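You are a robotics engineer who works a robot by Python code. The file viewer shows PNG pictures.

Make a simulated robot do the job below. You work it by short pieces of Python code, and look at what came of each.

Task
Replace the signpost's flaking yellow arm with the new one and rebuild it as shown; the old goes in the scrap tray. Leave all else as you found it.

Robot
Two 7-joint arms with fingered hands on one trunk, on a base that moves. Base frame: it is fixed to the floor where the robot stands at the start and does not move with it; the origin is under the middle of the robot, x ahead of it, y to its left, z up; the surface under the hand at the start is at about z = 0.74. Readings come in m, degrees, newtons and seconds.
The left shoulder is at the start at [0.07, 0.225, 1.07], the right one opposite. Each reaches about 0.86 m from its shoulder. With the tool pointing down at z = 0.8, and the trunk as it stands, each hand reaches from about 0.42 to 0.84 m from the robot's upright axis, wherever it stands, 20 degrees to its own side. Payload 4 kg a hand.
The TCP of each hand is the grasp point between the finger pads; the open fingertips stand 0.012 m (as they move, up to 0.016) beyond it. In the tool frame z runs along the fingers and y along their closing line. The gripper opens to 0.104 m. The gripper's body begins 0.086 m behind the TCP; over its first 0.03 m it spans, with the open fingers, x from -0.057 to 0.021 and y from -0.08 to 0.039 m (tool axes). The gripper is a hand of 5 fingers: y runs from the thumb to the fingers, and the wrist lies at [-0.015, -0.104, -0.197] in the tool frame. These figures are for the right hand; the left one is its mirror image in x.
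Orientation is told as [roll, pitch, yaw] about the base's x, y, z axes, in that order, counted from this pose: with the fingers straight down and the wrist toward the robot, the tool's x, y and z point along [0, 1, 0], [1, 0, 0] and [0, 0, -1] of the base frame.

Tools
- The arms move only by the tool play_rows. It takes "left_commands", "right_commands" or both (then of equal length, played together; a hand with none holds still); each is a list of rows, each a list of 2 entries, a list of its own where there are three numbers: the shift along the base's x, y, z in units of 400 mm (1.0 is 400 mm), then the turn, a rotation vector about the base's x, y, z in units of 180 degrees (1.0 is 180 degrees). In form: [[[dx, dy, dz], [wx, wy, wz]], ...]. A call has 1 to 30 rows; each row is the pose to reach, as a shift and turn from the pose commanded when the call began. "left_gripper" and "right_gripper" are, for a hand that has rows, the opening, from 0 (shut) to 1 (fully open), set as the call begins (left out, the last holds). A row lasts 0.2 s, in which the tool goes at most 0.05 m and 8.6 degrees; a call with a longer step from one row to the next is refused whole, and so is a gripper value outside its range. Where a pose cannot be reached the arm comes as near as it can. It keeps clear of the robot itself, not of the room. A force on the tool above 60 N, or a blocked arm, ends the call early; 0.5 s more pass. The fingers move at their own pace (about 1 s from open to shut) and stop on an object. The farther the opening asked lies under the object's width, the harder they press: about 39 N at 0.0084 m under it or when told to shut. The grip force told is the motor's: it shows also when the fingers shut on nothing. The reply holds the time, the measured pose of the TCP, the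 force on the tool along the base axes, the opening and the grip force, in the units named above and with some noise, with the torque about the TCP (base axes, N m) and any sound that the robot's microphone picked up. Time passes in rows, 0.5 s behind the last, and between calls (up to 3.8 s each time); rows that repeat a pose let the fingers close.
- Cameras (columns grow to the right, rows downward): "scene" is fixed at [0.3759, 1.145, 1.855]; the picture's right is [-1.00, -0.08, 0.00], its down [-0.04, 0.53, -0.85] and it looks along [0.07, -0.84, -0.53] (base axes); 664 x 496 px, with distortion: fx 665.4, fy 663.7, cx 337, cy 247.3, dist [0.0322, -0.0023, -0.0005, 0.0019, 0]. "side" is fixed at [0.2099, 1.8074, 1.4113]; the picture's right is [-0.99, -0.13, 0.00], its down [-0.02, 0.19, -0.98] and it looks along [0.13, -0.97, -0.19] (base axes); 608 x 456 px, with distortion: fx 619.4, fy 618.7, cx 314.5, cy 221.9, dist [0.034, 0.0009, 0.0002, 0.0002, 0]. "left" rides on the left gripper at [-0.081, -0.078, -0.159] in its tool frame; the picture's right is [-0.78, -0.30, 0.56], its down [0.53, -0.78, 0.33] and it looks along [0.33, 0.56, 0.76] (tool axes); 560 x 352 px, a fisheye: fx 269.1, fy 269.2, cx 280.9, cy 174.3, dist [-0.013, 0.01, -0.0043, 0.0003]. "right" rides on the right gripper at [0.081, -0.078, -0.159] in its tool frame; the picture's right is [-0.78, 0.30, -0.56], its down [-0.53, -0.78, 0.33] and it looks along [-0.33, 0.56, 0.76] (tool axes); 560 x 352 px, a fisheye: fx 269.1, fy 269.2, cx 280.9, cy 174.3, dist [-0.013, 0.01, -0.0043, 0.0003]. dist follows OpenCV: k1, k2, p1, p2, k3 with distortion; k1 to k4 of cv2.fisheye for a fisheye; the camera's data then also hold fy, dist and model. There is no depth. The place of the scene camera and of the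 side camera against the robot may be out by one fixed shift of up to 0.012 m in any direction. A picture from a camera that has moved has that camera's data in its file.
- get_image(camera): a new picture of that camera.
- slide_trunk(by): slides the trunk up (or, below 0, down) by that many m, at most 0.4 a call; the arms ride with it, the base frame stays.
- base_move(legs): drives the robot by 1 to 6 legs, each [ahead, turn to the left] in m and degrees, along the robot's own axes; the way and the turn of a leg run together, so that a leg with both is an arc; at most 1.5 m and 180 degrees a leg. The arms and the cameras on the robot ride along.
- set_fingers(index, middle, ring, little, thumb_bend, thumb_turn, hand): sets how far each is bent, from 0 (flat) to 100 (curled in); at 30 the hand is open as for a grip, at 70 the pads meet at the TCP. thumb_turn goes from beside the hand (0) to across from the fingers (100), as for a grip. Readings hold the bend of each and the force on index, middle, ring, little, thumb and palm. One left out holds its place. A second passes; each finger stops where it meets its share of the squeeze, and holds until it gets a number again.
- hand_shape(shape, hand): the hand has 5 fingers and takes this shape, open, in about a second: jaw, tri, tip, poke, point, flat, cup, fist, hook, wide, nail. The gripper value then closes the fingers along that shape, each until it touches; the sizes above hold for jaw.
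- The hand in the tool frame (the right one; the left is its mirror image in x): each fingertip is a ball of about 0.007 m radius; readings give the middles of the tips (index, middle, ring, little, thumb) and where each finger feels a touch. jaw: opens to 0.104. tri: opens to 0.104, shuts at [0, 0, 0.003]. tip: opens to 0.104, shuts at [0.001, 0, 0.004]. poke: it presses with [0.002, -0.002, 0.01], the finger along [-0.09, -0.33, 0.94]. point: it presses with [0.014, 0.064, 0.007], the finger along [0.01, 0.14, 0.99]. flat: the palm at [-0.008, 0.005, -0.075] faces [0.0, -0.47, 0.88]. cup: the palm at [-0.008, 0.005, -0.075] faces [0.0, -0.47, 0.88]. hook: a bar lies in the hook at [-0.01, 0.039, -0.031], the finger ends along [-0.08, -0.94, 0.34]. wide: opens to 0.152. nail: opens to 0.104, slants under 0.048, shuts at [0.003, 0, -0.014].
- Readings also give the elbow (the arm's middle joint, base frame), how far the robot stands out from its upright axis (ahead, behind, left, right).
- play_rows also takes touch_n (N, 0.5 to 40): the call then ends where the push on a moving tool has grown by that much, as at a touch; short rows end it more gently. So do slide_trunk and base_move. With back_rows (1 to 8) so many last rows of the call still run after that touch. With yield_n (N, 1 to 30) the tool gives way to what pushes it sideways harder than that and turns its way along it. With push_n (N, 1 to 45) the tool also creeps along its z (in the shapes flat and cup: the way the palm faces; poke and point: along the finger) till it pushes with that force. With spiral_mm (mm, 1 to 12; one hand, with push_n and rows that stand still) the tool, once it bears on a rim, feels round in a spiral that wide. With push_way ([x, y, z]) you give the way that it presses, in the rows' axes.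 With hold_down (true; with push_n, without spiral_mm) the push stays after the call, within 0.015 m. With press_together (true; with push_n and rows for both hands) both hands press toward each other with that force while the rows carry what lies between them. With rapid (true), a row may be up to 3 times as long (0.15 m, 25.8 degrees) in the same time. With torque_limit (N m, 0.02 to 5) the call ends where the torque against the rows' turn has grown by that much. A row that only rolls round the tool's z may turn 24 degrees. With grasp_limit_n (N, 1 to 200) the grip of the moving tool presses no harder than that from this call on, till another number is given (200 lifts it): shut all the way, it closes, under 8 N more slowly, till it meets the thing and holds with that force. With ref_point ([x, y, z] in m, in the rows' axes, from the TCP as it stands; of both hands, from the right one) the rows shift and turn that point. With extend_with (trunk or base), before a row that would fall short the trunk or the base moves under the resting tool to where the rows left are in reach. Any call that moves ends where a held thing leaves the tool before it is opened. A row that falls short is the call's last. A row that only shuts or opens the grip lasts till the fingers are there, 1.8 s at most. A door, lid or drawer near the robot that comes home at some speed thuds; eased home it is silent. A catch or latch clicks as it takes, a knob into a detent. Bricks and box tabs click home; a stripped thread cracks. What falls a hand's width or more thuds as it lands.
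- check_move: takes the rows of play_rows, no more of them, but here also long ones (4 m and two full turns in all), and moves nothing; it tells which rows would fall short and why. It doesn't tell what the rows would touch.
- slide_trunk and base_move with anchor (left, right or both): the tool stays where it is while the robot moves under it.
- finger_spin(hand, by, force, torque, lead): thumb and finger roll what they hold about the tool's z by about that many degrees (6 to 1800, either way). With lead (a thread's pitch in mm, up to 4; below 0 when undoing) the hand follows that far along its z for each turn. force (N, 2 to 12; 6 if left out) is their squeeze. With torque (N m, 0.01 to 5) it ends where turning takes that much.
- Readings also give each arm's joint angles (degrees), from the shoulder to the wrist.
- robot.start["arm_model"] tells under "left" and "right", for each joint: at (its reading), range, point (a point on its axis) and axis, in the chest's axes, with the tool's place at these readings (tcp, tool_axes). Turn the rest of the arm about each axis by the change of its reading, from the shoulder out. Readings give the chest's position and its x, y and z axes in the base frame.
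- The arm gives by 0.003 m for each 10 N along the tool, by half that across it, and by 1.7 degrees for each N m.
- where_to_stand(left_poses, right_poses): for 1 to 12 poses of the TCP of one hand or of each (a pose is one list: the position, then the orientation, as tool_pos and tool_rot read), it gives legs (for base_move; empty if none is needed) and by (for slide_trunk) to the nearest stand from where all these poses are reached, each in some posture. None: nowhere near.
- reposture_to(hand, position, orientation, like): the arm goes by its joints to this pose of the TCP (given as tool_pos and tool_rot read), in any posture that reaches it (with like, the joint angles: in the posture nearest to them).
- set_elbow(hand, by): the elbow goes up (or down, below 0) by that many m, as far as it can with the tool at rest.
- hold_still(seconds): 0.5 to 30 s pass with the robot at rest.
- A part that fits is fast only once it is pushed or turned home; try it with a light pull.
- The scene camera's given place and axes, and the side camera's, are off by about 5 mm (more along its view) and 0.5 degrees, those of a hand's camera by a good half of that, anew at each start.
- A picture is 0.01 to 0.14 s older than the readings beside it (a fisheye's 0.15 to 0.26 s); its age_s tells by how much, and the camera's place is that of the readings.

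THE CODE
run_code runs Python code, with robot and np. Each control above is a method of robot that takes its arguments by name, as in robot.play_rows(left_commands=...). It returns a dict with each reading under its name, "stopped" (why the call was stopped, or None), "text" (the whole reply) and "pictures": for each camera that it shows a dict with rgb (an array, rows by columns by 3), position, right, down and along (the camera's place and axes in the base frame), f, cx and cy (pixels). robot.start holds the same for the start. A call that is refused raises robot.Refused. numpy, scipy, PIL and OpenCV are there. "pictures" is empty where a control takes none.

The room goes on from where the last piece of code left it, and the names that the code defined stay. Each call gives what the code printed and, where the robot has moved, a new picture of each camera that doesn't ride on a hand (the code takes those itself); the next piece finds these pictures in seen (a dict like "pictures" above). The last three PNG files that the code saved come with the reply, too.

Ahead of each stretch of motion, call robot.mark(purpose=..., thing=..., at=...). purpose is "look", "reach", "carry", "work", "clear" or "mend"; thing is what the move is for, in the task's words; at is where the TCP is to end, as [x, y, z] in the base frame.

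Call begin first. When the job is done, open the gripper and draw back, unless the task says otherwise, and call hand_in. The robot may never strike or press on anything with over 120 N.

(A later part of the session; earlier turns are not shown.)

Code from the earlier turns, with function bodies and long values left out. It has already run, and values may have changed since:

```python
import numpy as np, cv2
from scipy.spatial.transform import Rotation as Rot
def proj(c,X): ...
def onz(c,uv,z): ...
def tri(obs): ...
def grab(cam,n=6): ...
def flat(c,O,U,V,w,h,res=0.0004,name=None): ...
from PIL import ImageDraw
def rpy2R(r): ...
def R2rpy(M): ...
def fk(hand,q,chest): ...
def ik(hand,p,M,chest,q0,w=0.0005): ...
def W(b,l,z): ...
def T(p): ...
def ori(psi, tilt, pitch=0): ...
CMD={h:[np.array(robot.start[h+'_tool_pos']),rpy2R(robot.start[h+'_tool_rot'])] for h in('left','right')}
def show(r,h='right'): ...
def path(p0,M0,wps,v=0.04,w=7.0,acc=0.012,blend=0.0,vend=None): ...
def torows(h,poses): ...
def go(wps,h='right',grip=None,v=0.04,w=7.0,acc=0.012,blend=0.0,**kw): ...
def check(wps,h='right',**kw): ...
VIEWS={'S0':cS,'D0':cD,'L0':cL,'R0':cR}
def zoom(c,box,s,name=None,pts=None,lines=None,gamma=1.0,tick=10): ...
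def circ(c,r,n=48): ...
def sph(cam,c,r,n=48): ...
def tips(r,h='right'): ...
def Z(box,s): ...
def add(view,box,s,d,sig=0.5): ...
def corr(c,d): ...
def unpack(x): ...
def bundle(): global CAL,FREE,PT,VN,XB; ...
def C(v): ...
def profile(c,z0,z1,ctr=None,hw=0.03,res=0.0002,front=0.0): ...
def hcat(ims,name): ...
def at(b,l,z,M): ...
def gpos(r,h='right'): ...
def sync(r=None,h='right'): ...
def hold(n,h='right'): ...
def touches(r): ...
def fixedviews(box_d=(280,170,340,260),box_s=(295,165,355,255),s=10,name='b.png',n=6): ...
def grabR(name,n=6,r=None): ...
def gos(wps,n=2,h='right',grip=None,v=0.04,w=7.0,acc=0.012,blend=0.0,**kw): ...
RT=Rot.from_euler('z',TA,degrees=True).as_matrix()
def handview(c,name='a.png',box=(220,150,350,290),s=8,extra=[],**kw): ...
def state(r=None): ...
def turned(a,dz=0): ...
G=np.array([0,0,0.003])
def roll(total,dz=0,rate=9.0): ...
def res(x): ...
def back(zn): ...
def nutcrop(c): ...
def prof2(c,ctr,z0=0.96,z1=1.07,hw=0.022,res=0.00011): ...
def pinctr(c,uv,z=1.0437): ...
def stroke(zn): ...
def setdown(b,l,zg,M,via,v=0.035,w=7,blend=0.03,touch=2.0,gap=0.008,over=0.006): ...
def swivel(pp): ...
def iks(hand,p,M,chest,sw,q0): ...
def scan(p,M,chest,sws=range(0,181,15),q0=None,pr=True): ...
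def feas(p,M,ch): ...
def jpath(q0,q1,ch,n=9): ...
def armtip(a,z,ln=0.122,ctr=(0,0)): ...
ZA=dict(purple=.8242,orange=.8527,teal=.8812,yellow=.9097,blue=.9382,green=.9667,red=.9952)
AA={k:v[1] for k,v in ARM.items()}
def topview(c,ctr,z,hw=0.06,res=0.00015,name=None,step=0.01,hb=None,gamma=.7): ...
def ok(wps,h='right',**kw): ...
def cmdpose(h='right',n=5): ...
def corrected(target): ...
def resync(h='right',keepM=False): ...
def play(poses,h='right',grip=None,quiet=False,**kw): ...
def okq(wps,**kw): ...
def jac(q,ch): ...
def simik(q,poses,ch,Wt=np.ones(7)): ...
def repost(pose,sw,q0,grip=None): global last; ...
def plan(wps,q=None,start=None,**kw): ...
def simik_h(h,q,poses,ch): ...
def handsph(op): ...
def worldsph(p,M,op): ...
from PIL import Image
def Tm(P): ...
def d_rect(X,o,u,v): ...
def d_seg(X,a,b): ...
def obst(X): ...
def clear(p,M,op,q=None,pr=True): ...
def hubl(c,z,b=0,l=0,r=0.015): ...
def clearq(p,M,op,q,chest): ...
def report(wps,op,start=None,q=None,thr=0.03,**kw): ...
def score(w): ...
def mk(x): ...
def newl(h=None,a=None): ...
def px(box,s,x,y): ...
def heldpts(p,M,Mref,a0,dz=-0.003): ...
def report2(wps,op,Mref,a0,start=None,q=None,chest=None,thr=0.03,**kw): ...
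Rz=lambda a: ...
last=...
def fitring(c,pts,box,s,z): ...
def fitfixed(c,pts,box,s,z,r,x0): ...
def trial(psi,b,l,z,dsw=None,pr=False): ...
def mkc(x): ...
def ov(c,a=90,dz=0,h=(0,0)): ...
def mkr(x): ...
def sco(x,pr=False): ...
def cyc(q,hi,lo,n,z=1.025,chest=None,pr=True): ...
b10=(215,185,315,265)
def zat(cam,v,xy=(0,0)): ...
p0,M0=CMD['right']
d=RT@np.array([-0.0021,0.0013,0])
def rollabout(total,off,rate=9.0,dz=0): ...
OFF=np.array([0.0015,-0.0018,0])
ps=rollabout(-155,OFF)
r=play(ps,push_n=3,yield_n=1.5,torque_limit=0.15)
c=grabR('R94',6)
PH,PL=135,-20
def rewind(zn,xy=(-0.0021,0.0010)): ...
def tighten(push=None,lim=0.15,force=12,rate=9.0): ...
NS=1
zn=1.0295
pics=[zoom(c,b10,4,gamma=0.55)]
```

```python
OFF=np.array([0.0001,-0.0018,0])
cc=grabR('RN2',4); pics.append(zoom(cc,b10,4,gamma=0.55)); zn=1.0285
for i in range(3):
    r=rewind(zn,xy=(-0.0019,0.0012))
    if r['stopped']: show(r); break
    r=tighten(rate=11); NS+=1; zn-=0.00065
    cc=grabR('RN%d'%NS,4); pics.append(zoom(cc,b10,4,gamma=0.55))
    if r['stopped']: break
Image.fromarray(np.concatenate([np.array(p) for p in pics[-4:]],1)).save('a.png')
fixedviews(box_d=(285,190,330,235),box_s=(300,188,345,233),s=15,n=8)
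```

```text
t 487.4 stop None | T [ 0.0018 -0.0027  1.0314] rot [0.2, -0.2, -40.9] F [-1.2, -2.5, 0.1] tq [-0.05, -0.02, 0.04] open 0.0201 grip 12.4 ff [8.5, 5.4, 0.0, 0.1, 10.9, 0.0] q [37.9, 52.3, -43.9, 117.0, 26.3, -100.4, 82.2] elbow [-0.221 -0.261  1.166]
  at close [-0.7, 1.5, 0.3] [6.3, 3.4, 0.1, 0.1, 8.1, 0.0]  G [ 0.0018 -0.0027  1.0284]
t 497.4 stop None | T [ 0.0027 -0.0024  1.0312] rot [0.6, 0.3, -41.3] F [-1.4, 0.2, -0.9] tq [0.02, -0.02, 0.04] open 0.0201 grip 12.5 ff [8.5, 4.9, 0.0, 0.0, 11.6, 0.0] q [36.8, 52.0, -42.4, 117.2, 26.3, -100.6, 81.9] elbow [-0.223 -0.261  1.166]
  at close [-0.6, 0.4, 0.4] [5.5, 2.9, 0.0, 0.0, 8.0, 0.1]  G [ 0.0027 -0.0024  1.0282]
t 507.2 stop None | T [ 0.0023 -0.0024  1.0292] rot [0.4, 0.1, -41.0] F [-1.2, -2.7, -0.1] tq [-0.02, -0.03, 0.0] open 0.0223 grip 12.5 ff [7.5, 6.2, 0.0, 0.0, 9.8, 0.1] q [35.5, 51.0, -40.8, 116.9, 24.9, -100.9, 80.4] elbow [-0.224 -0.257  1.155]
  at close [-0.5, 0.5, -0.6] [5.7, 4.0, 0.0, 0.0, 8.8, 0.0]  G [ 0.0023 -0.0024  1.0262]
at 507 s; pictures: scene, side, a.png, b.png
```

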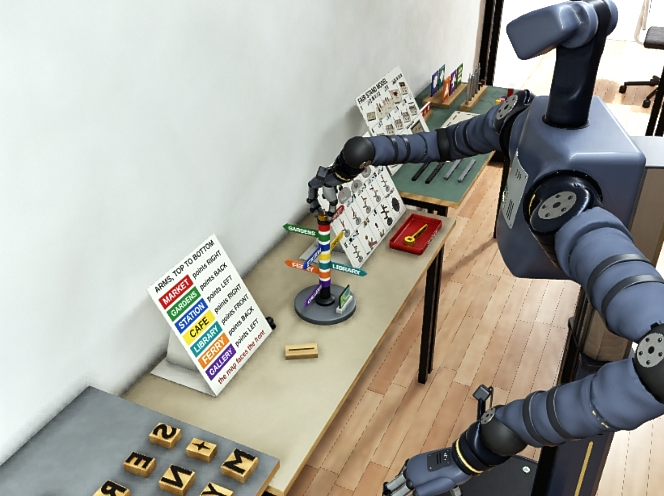

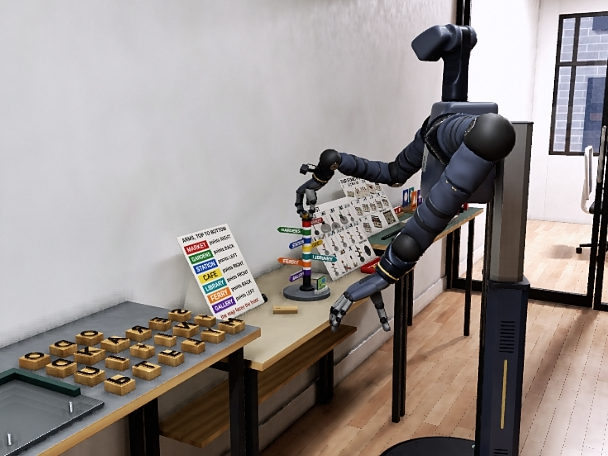

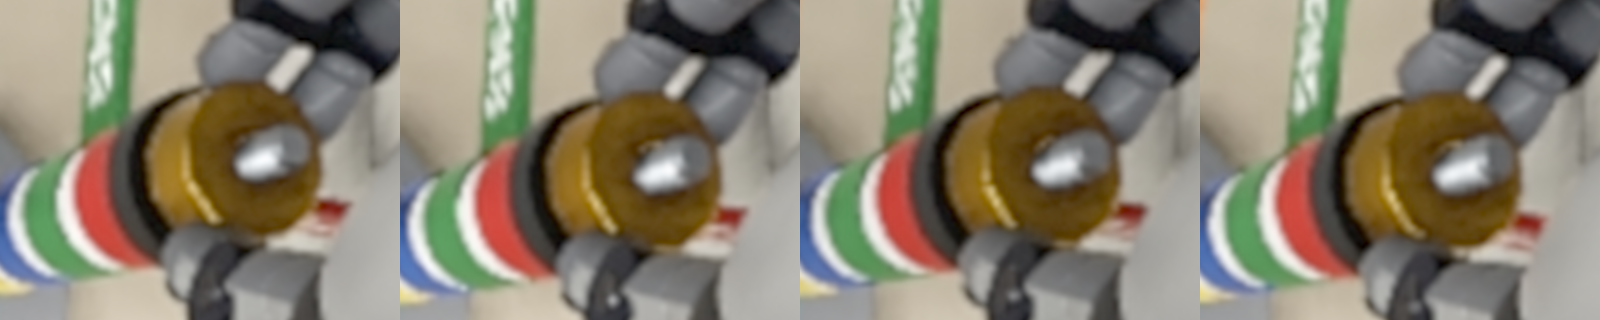

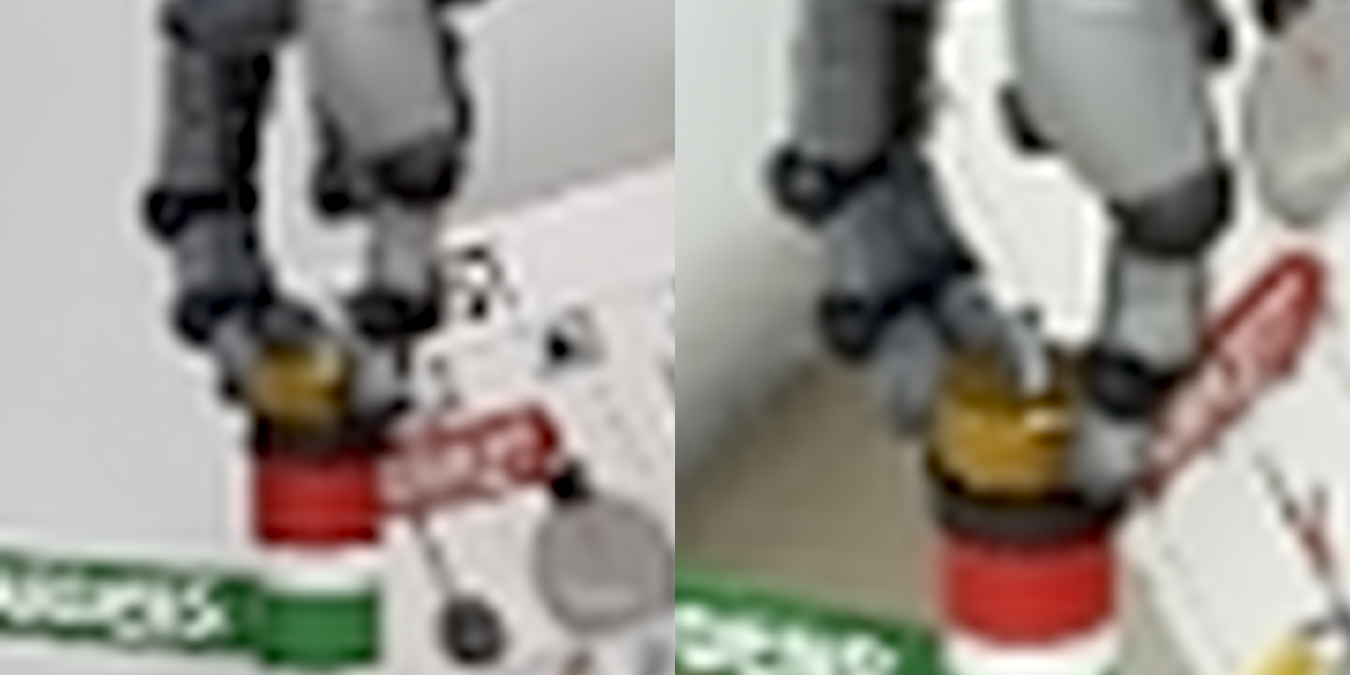

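```python
pics=[]
for i in range(5):
    r=rewind(zn,xy=(-0.0020,0.0014))
    if r['stopped']: show(r); break
    r=tighten(rate=11); NS+=1; zn=max(zn-0.00065,1.0235)
    cc=grabR('RN%d'%NS,4); pics.append(zoom(cc,b10,4,gamma=0.55))
    if r['stopped'] or abs(r['right_wrist_torque'][2])>0.09: break
print(NS,zn)
Image.fromarray(np.concatenate([np.array(p) for p in pics[-4:]],1)).save('a.png')
fixedviews(box_d=(285,190,330,235),box_s=(300,188,345,233),s=15,n=8)
```

```text
t 517.2 stop None | T [ 0.0008 -0.0027  1.0297] rot [-0.1, -0.2, -40.7] F [-1.4, -0.7, 0.3] tq [-0.01, 0.02, 0.06] open 0.0222 grip 8.2 ff [6.0, 4.2, 0.0, 0.0, 9.2, 0.0] q [34.0, 50.0, -39.1, 117.0, 23.3, -101.4, 78.9] elbow [-0.227 -0.253  1.152]
  at close [-0.2, 0.4, -0.3] [4.3, 3.3, 0.1, 0.1, 6.6, 0.0]  G [ 0.0008 -0.0027  1.0267]
t 527.7 stop None | T [ 0.0015 -0.0009  1.0291] rot [0.7, -0.3, -41.1] F [0.7, -2.1, 0.6] tq [0.03, 0.01, 0.06] open 0.0218 grip 8.2 ff [6.1, 6.1, 0.0, 0.0, 9.1, 0.0] q [32.2, 48.6, -36.7, 117.2, 21.8, -101.9, 78.1] elbow [-0.236 -0.25   1.141]
  at close [0.0, -0.1, 0.8] [4.6, 3.8, 0.0, 0.1, 7.8, 0.0]  G [ 0.0015 -0.0009  1.0261]
t 537.9 stop None | T [ 0.0024 -0.0017  1.0286] rot [0.2, -0.1, -41.6] F [1.5, -2.4, 1.6] tq [-0.07, -0.05, 0.08] open 0.0205 grip 11.8 ff [5.5, 8.5, 0.0, 0.1, 9.5, 0.1] q [31.3, 47.3, -35.2, 116.8, 20.8, -102.9, 76.8] elbow [-0.235 -0.245  1.139]
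  at close [-0.2, 2.6, 1.2] [3.8, 5.4, 0.0, 0.0, 7.1, 0.0]  G [ 0.0024 -0.0017  1.0256]
t 547.8 stop None | T [ 0.0018 -0.0014  1.0282] rot [0.4, 0.3, -40.7] F [0.7, -0.8, 0.8] tq [-0.05, 0.0, 0.01] open 0.0226 grip 8.5 ff [4.7, 5.2, 0.0, 0.1, 6.5, 0.0] q [30.2, 46.8, -33.5, 117.0, 20.6, -102.6, 75.2] elbow [-0.239 -0.246  1.132]
  at close [-1.2, 0.9, -0.2] [4.9, 3.2, 0.1, 0.0, 8.0, 0.0]  G [ 0.0018 -0.0014  1.0252]
t 558.0 stop None | T [0.0018 0.0017 1.0297] rot [0.8, -0.5, -41.8] F [4.8, 3.1, 1.5] tq [-0.13, -0.07, 0.05] open 0.013 grip 12.0 ff [7.5, 8.3, 0.1, 0.1, 10.2, 0.1] q [29.5, 45.4, -32.3, 117.1, 18.8, -103.7, 75.0] elbow [-0.239 -0.24   1.125]
  at close [-0.3, 0.9, 0.2] [3.8, 2.5, 0.0, 0.0, 5.1, 0.1]  G [0.0018 0.0017 1.0267]
10 1.0235
at 559 s; pictures: scene, side, a.png, b.png
```

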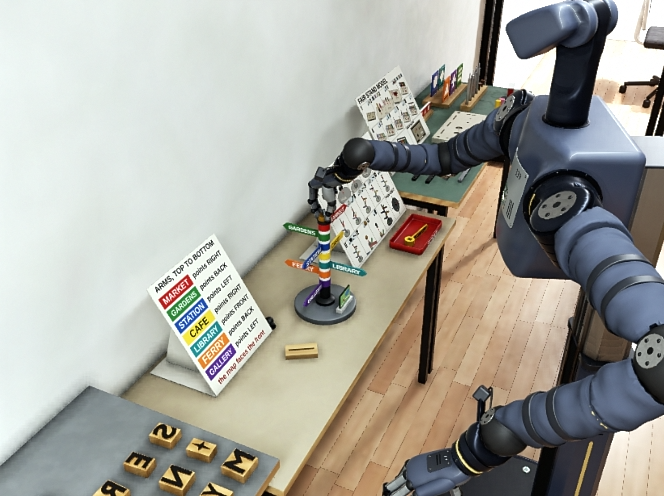

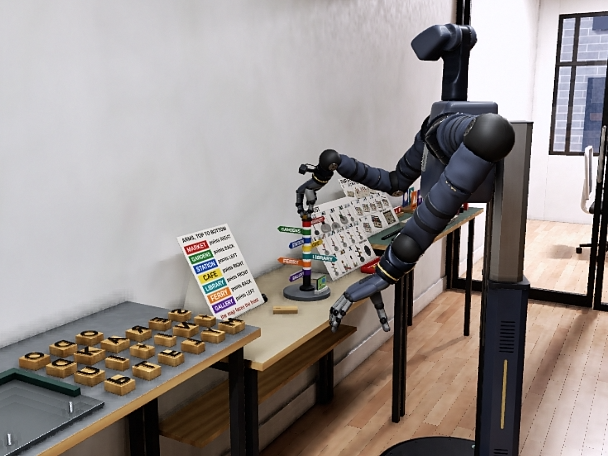

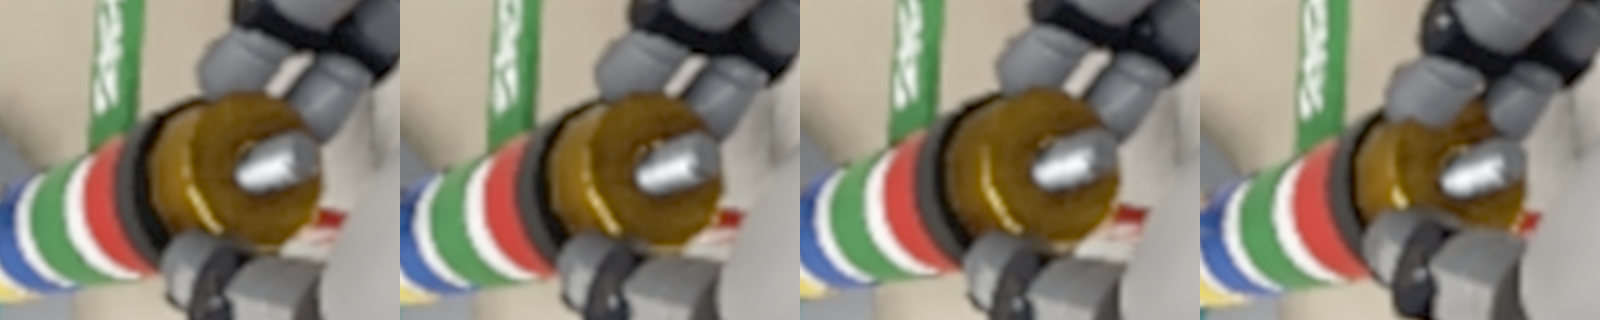

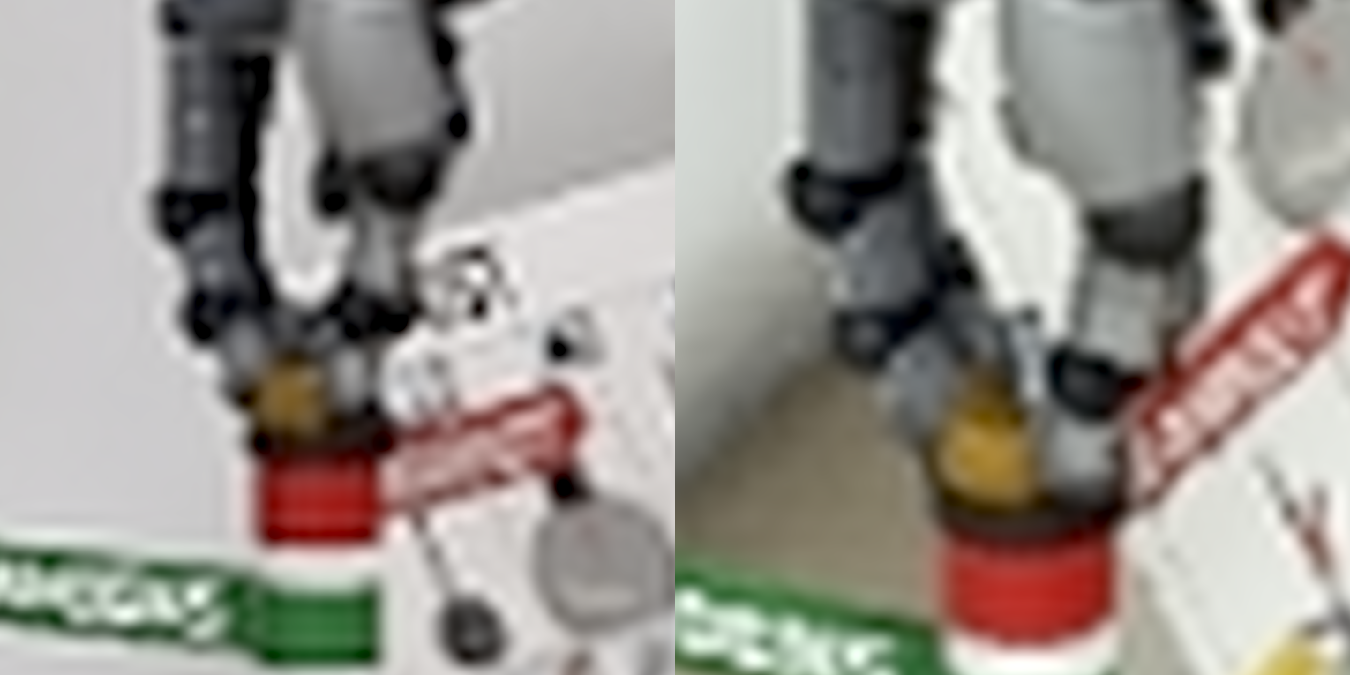

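```python
VIEWS['Sn']=grab('scene',8);VIEWS['Dn']=grab('side',8)
def lines_post():
    return [np.linspace(W(0,0,ZA[k]),armtip(AA[k],ZA[k]),5) for k in ZA]
bs=(275,195,375,335); bd=(265,190,345,310)
hcat([zoom(C('S0'),bs,7,gamma=.7,lines=lines_post()),zoom(C('Sn'),bs,7,gamma=.7,lines=lines_post())],'a.png')
hcat([zoom(C('D0'),bd,8,gamma=.7,lines=lines_post()),zoom(C('Dn'),bd,8,gamma=.7,lines=lines_post())],'b.png')
touches(last); print(last['right_fingertips'])
```

```text
right_touch [[0.008, 0.0085, 0.0038], [-0.005, 0.0126, 0.0112], None, None, [-0.001, -0.016, 0.0032]]
[[0.0089, 0.0088, 0.0034], [-0.0081, 0.0151, 0.0051], [-0.0265, -0.0039, -0.0659], [-0.0371, -0.0048, -0.0706], [-0.001, -0.0178, 0.0033]]
at 559 s; pictures: a.png, b.png
```

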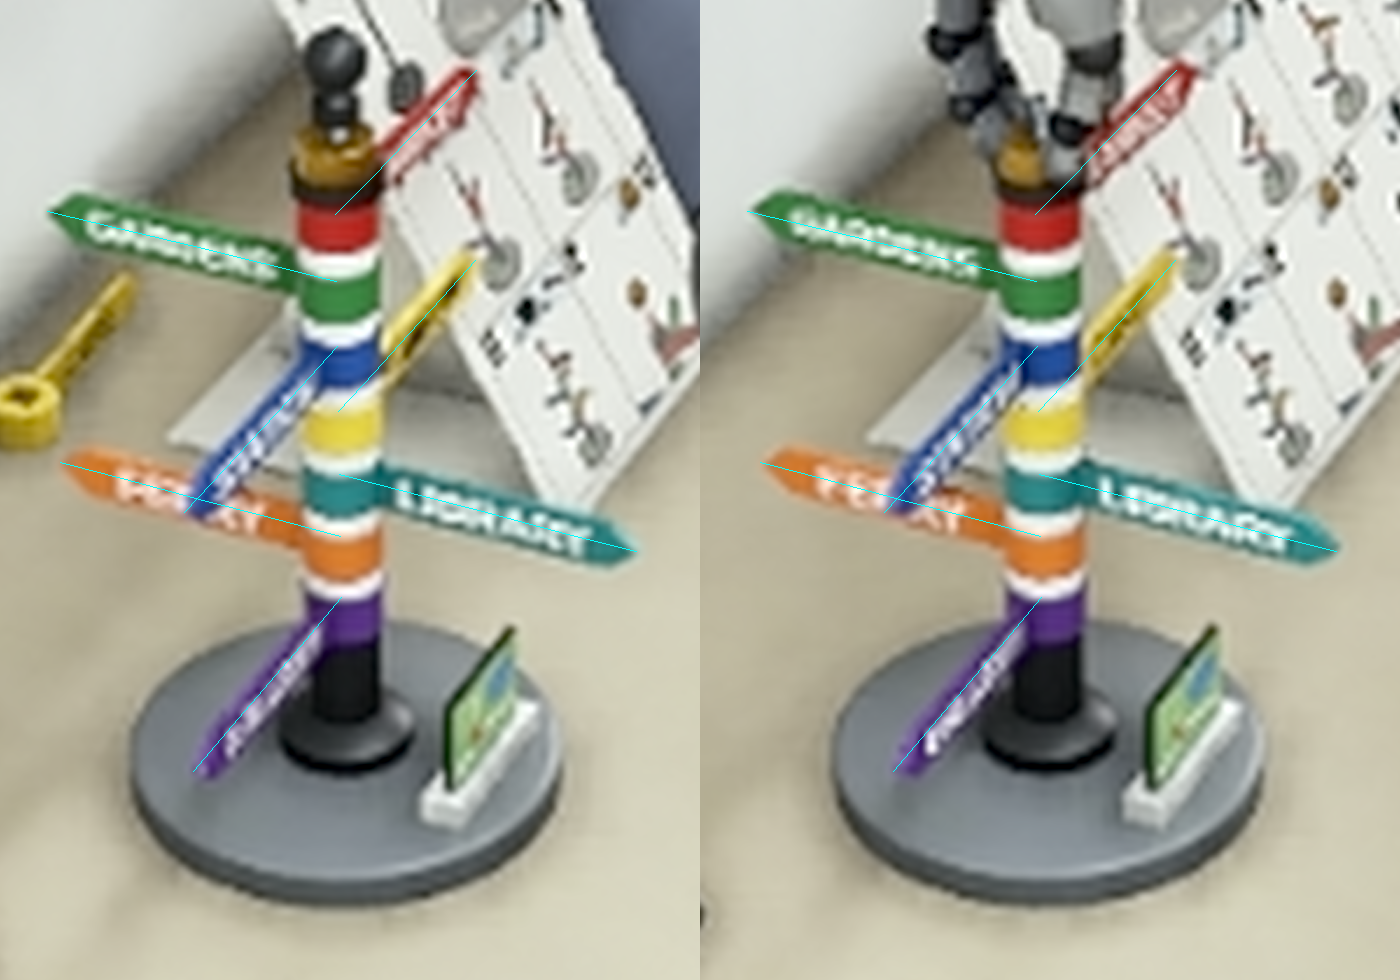

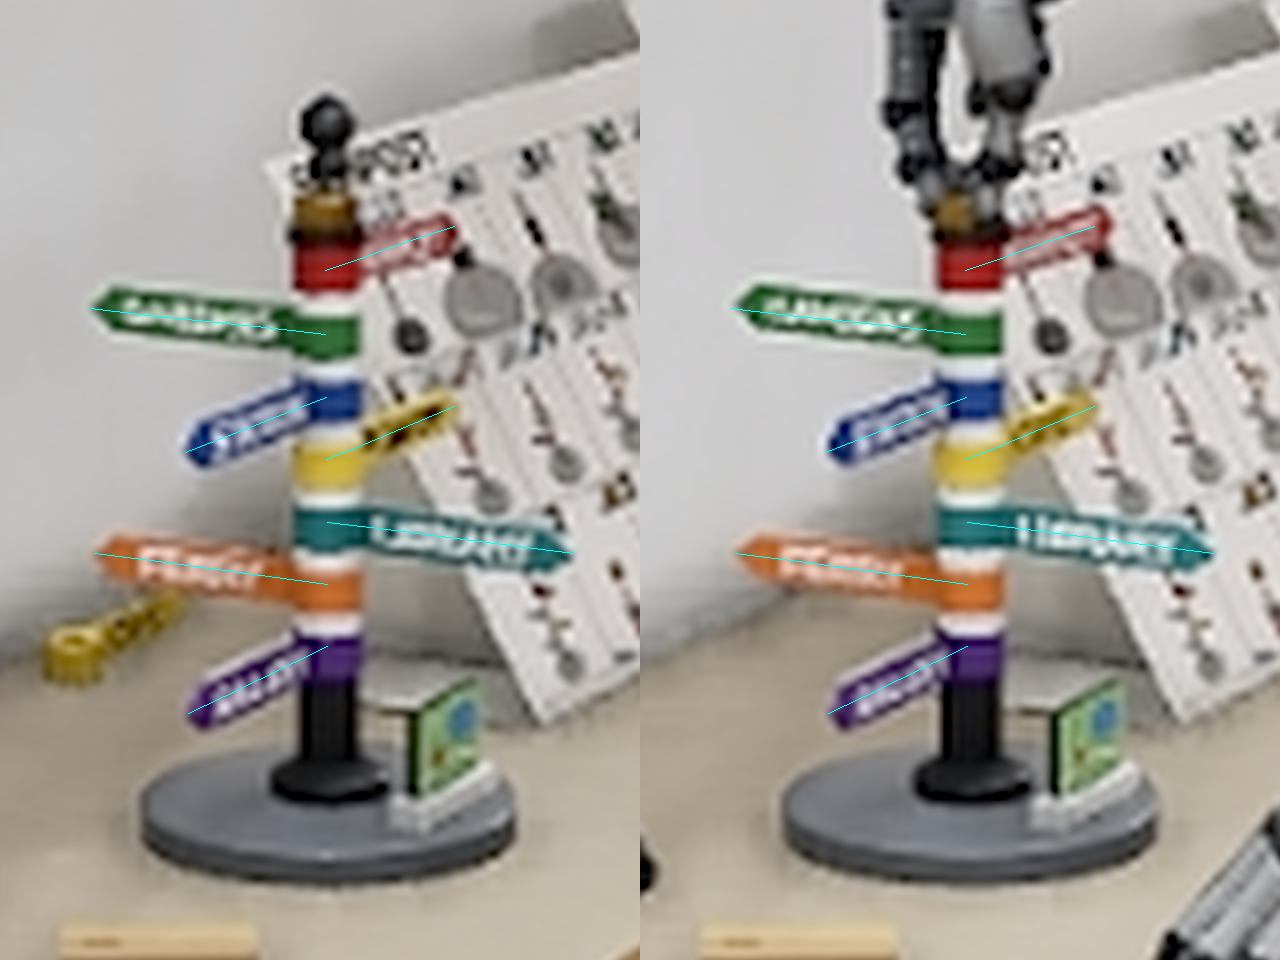

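```python
PH=100
r=rewind(1.0235,xy=(-0.0010,0.0016)); show(r); print(gpos(r))
c=grabR('R95',6)
zoom(c,b10,10,'a.png',gamma=0.55,lines=[circ(W(0,0,1.028),.0145),circ(W(0,0,1.028),.0045),circ(W(0,0,1.0437),.004)])
fixedviews(box_d=(285,190,330,235),box_s=(300,188,345,233),s=15,n=8)
```

```text
t 563.1 stop None | T [-0.0023  0.0015  1.0263] rot [-0.2, -0.2, 80.4] F [0.6, -0.4, 0.1] tq [-0.02, -0.02, 0.0] open 0.0426 grip 0.0 ff [0.1, 0.0, 0.0, 0.0, 0.1, 0.0] q [39.2, 55.1, -33.5, 87.5, 96.1, -81.9, -63.7] elbow [-0.223 -0.271  1.185]
[-0.0023  0.0015  1.0233]
at 563 s; pictures: scene, side, a.png, b.png
```

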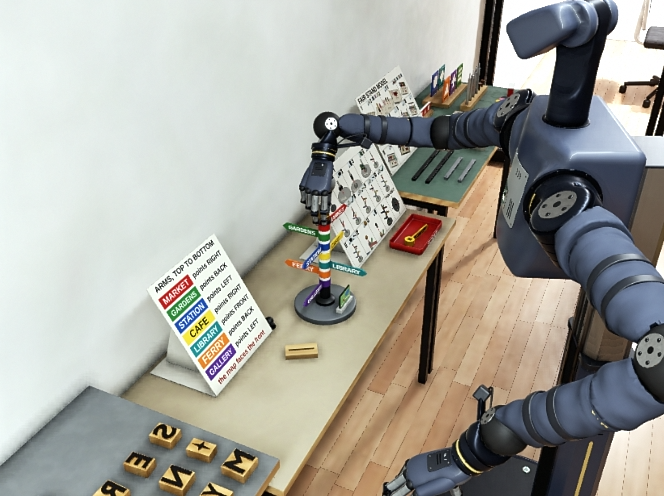

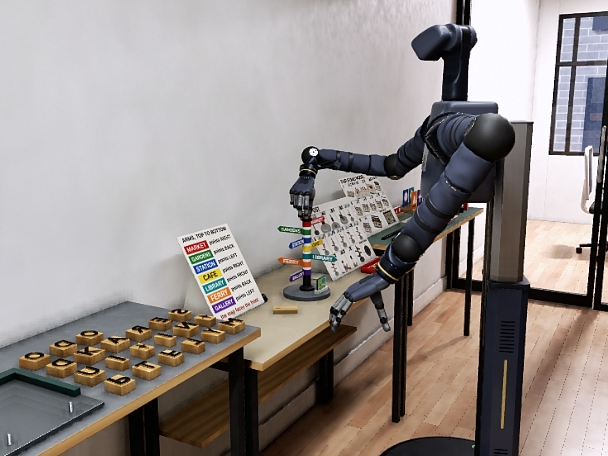

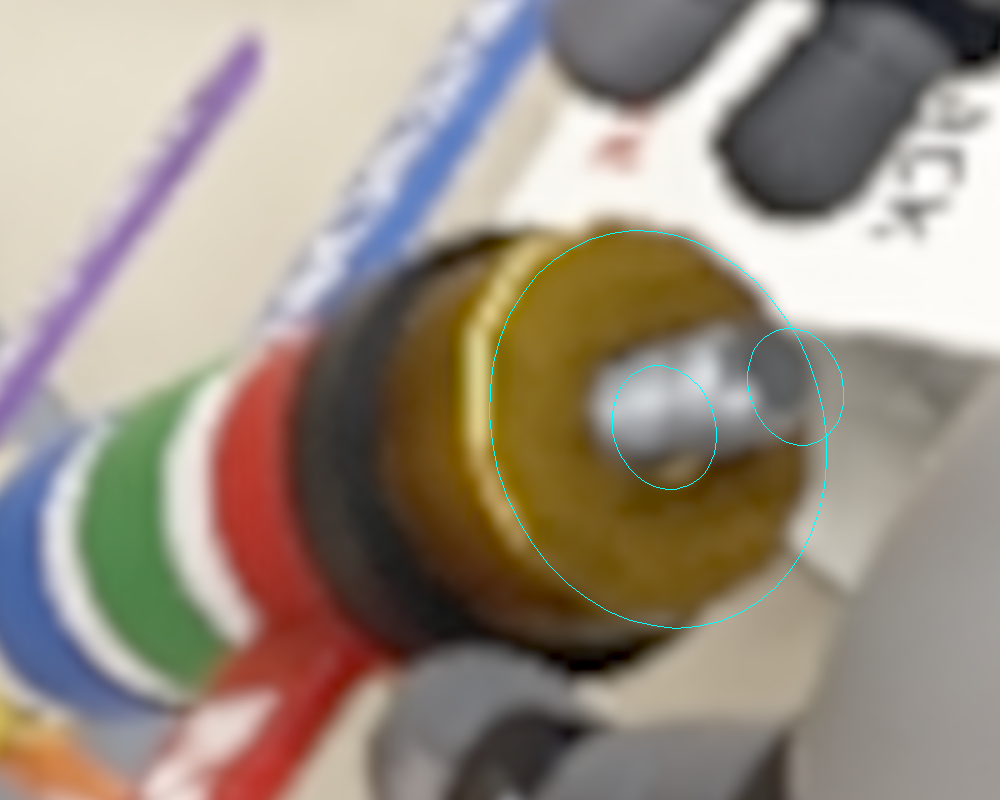

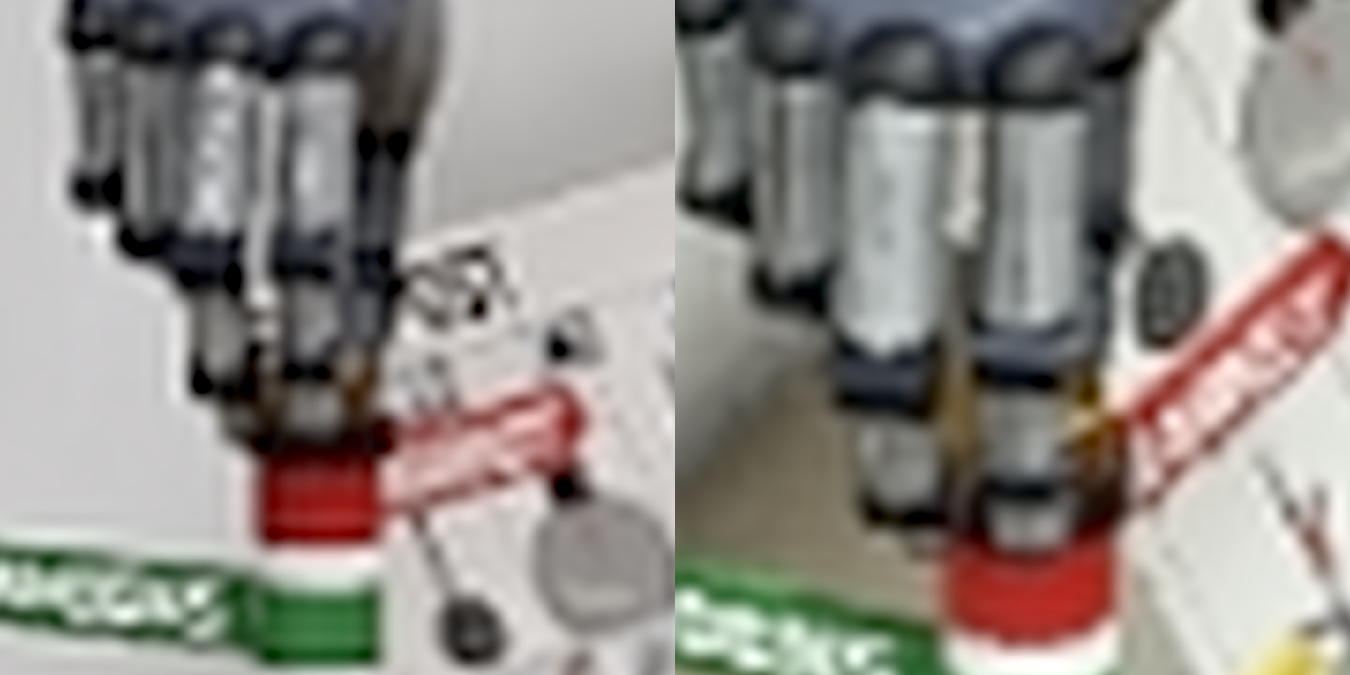

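```python
ks=[k for k in VIEWS if k.startswith('R') and k[1:].isdigit() and 8<=int(k[1:])<=25 and 'tcp' in VIEWS[k]]
tiles=[]
for k in ks+['R95']:
    v=VIEWS[k]; print(k,T(v['tcp'][0]+v['tcp'][1]@G).round(4),R2rpy(v['tcp'][1]).round())
    cc=C(k); uv=proj(cc,W(0,0,1.025))[0]; bx_=(int(uv[0])-40,int(uv[1])-30,int(uv[0])+30,int(uv[1])+30)
    I=zoom(cc,bx_,4,gamma=0.55); ImageDraw.Draw(I).text((3,3),k,fill=(255,0,0)); tiles.append(np.array(I))
while len(tiles)%5: tiles.append(tiles[0]*0)
Image.fromarray(np.concatenate([np.concatenate(tiles[i:i+5],1) for i in range(0,len(tiles),5)],0)).save('a.png')
```

```text
R8 [-0.0609 -0.1267  1.0639] [ 25.   0. -65.]
R9 [-0.0037  0.0029  1.0289] [  0.   0. -31.]
R10 [-0.0014  0.0002  1.026 ] [ -0.   0. -31.]
R11 [-0.0008  0.0002  1.0426] [ -0.  -0. -31.]
R12 [-0.0021  0.0013  1.0234] [  0.   0. -31.]
R13 [-0.0023  0.001   1.0239] [  0.   0. -31.]
R14 [-0.002   0.0003  1.0268] [  0.   0. -31.]
R15 [-0.0036  0.0025  1.0277] [ 0. -0. -1.]
R16 [-0.001   0.0016  1.0244] [ -0.   0. -56.]
R17 [-0.0018  0.0002  1.0249] [ -0.   0. -11.]
R18 [-0.001  -0.0021  1.0261] [-0. -0. 84.]
R19 [-0.0033  0.0041  1.0669] [  0.   0. -20.]
R20 [-0.0014  0.0014  1.0268] [ -0.   0. -21.]
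R21 [-0.0006 -0.0002  1.028 ] [ -1.   1. -22.]
R22 [-0.0005 -0.0014  1.0302] [-0.  0. 89.]
R24 [-0.0012 -0.0014  1.0306] [ 0. -0. 89.]
R25 [-0.0007  0.0003  1.0304] [ -0.   0. -66.]
R95 [-0.0023  0.0015  1.0233] [-0. -0. 80.]
at 563 s; pictures: a.png
```

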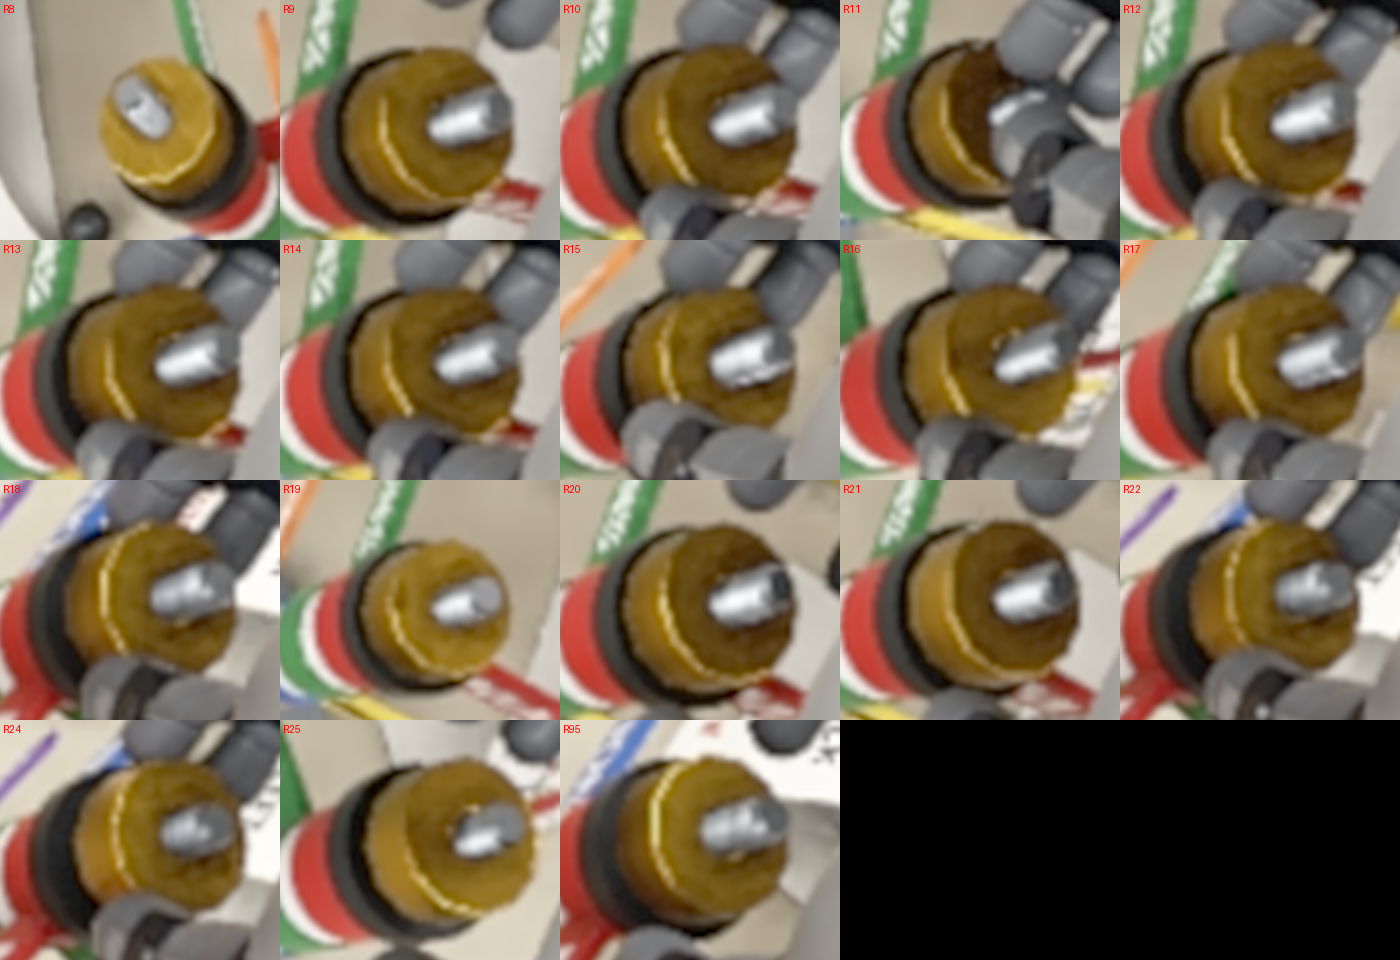

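```python
VIEWS['Sn']=grab('scene',12);VIEWS['Dn']=grab('side',12)
bd=(296,208,332,234); bs=(314,198,350,236)
L=[np.linspace(W(0,0,ZA['red']),armtip(-90,ZA['red']),5)]
I=[zoom(C('D0'),bd,18,gamma=.7),zoom(C('Dn'),bd,18,gamma=.7)];J=[zoom(C('S0'),bs,18,gamma=.7),zoom(C('Sn'),bs,18,gamma=.7)]
Image.fromarray(np.concatenate([np.concatenate([np.array(x) for x in I],1),np.concatenate([np.array(x) for x in J],1)],0)).save('a.png')
zoom(c,(130,190,330,352),6,'b.png',gamma=0.55,lines=[np.linspace(W(0,0,1.0052),armtip(a,1.0052),15) for a in (-90,)]+[np.linspace(W(0,0,0.9197),armtip(a,0.9197),15) for a in (-90,)])
print(T(onz(c,px(b10,10,645,410),1.028)),gpos(last),T(CMD['right'][0]+CMD['right'][1]@G))
```

```text
[-0.0025  0.      1.028 ] [-0.0023  0.0015  1.0233] [-0.001   0.0016  1.0235]
at 563 s; pictures: a.png, b.png
```

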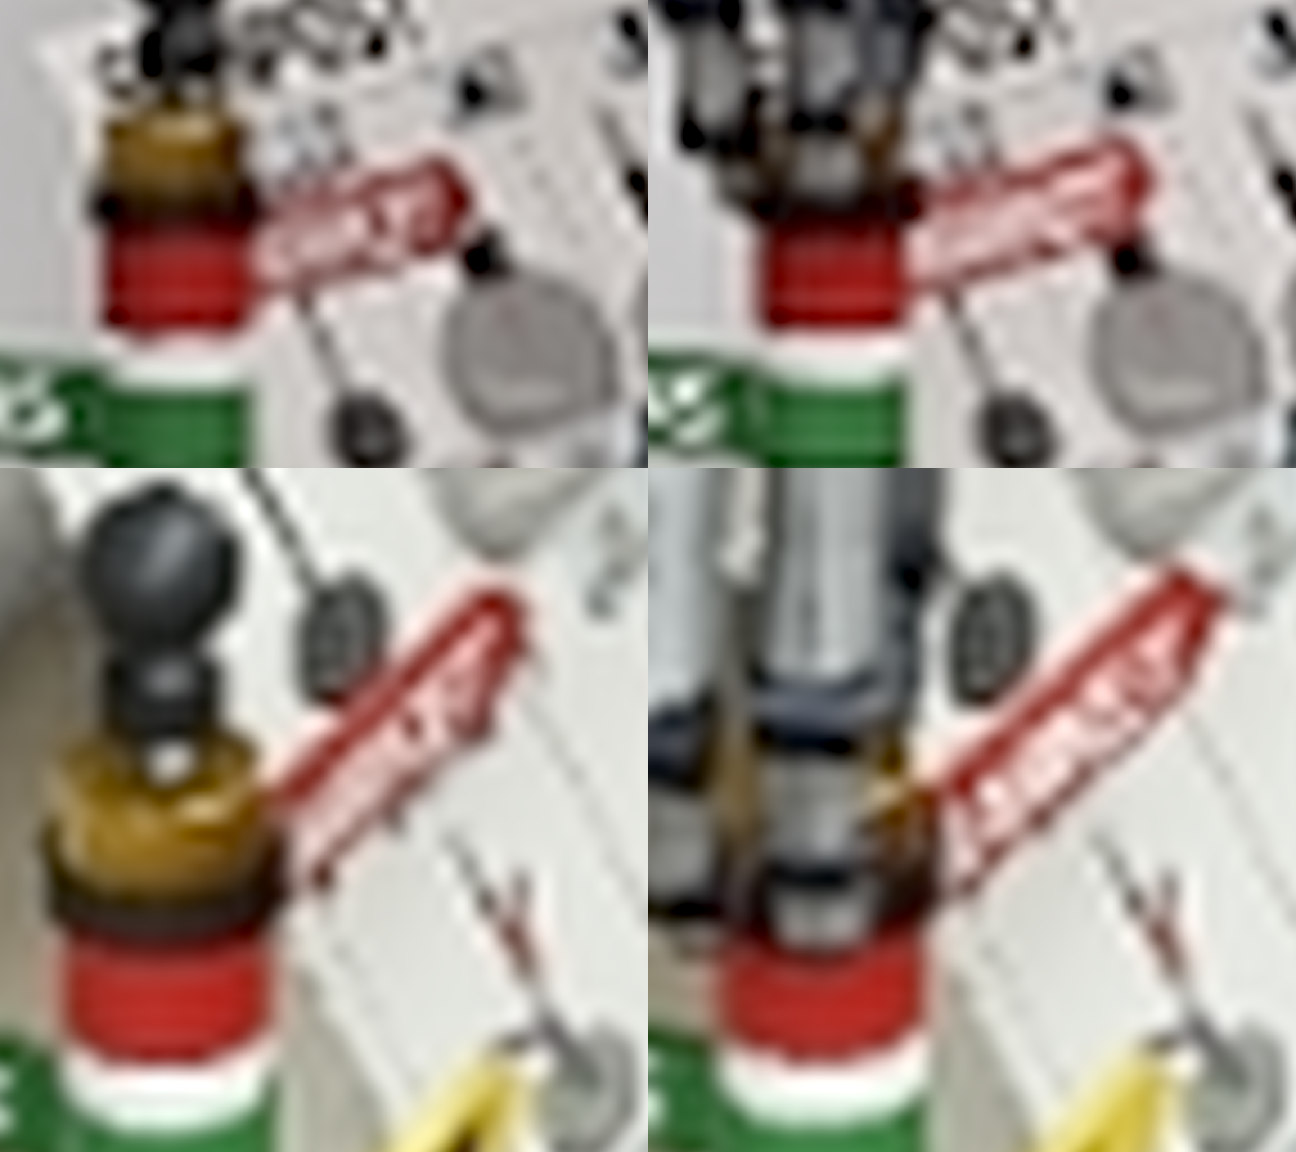

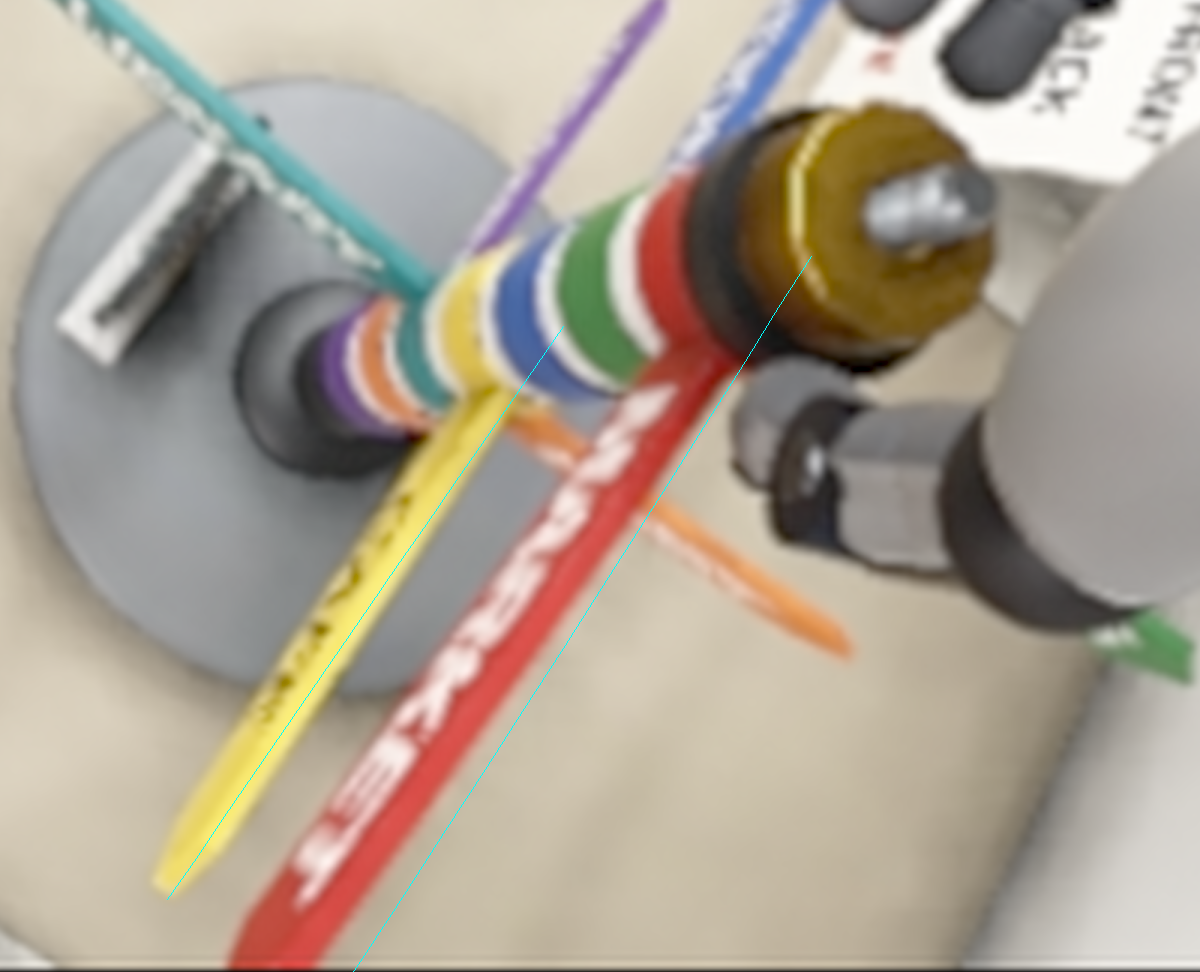

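```python
r=play(hold(4),grip=0.0,grasp_limit_n=28); touches(r); print(r['right_fingertips'])
grabR('R96',4)
ff=r['right_finger forces']
if min(ff[0],ff[1])>4 and r['right_opening']>0.018:
    r=play(rollabout(-60,OFF,rate=3.0),yield_n=2.5,torque_limit=0.27); touches(r); print(gpos(r)); print([l for l in r['text'].split('\n') if 'sound' in l or 'hear' in l])
c=grabR('R97',6)
hcat([zoom(C('R96'),b10,7,gamma=0.55),zoom(c,b10,7,gamma=0.55)],'a.png')
VIEWS['Sn']=grab('scene',8);VIEWS['Dn']=grab('side',8)
hcat([zoom(C('Dn'),(265,190,345,310),8,gamma=.7,lines=lines_post()),zoom(C('Sn'),(275,195,375,335),7,gamma=.7,lines=lines_post())],'b.png')
```

```text
t 565.2 stop None | T [-0.0022  0.0011  1.0266] rot [-0.2, -0.2, 80.2] F [-0.5, -0.7, -0.5] tq [0.04, -0.01, -0.03] open 0.0203 grip 19.7 ff [8.1, 8.0, 0.0, 0.1, 15.4, 0.0] q [39.2, 55.2, -33.4, 87.6, 96.1, -81.9, -63.5] elbow [-0.223 -0.274  1.184]
right_touch [[0.0066, 0.0116, 0.0031], [-0.0052, 0.0121, 0.007], None, None, [0.0002, -0.017, 0.0017]]
[[0.0083, 0.0134, 0.0027], [-0.0091, 0.0151, 0.0028], [-0.0248, -0.0073, -0.0602], [-0.0361, -0.0073, -0.0672], [0.0013, -0.019, 0.0024]]
t 571.0 stop None | T [-0.0038  0.0007  1.0305] rot [-0.1, -1.5, 20.4] F [-4.1, -1.1, 4.7] tq [-0.05, 0.05, -0.01] open 0.0063 grip 25.5 ff [10.6, 16.3, 0.0, 0.0, 25.6, 0.0] q [23.2, 64.9, -28.5, 114.1, 57.8, -59.2, 15.7] elbow [-0.268 -0.323  1.197]
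right_touch [[0.0089, 0.006, 0.0045], [-0.0102, 0.0139, 0.0063], None, None, [-0.0052, -0.0138, 0.0013]]
[-0.0037  0.0008  1.0275]
[]
at 571 s; pictures: scene, side, a.png, b.png
```

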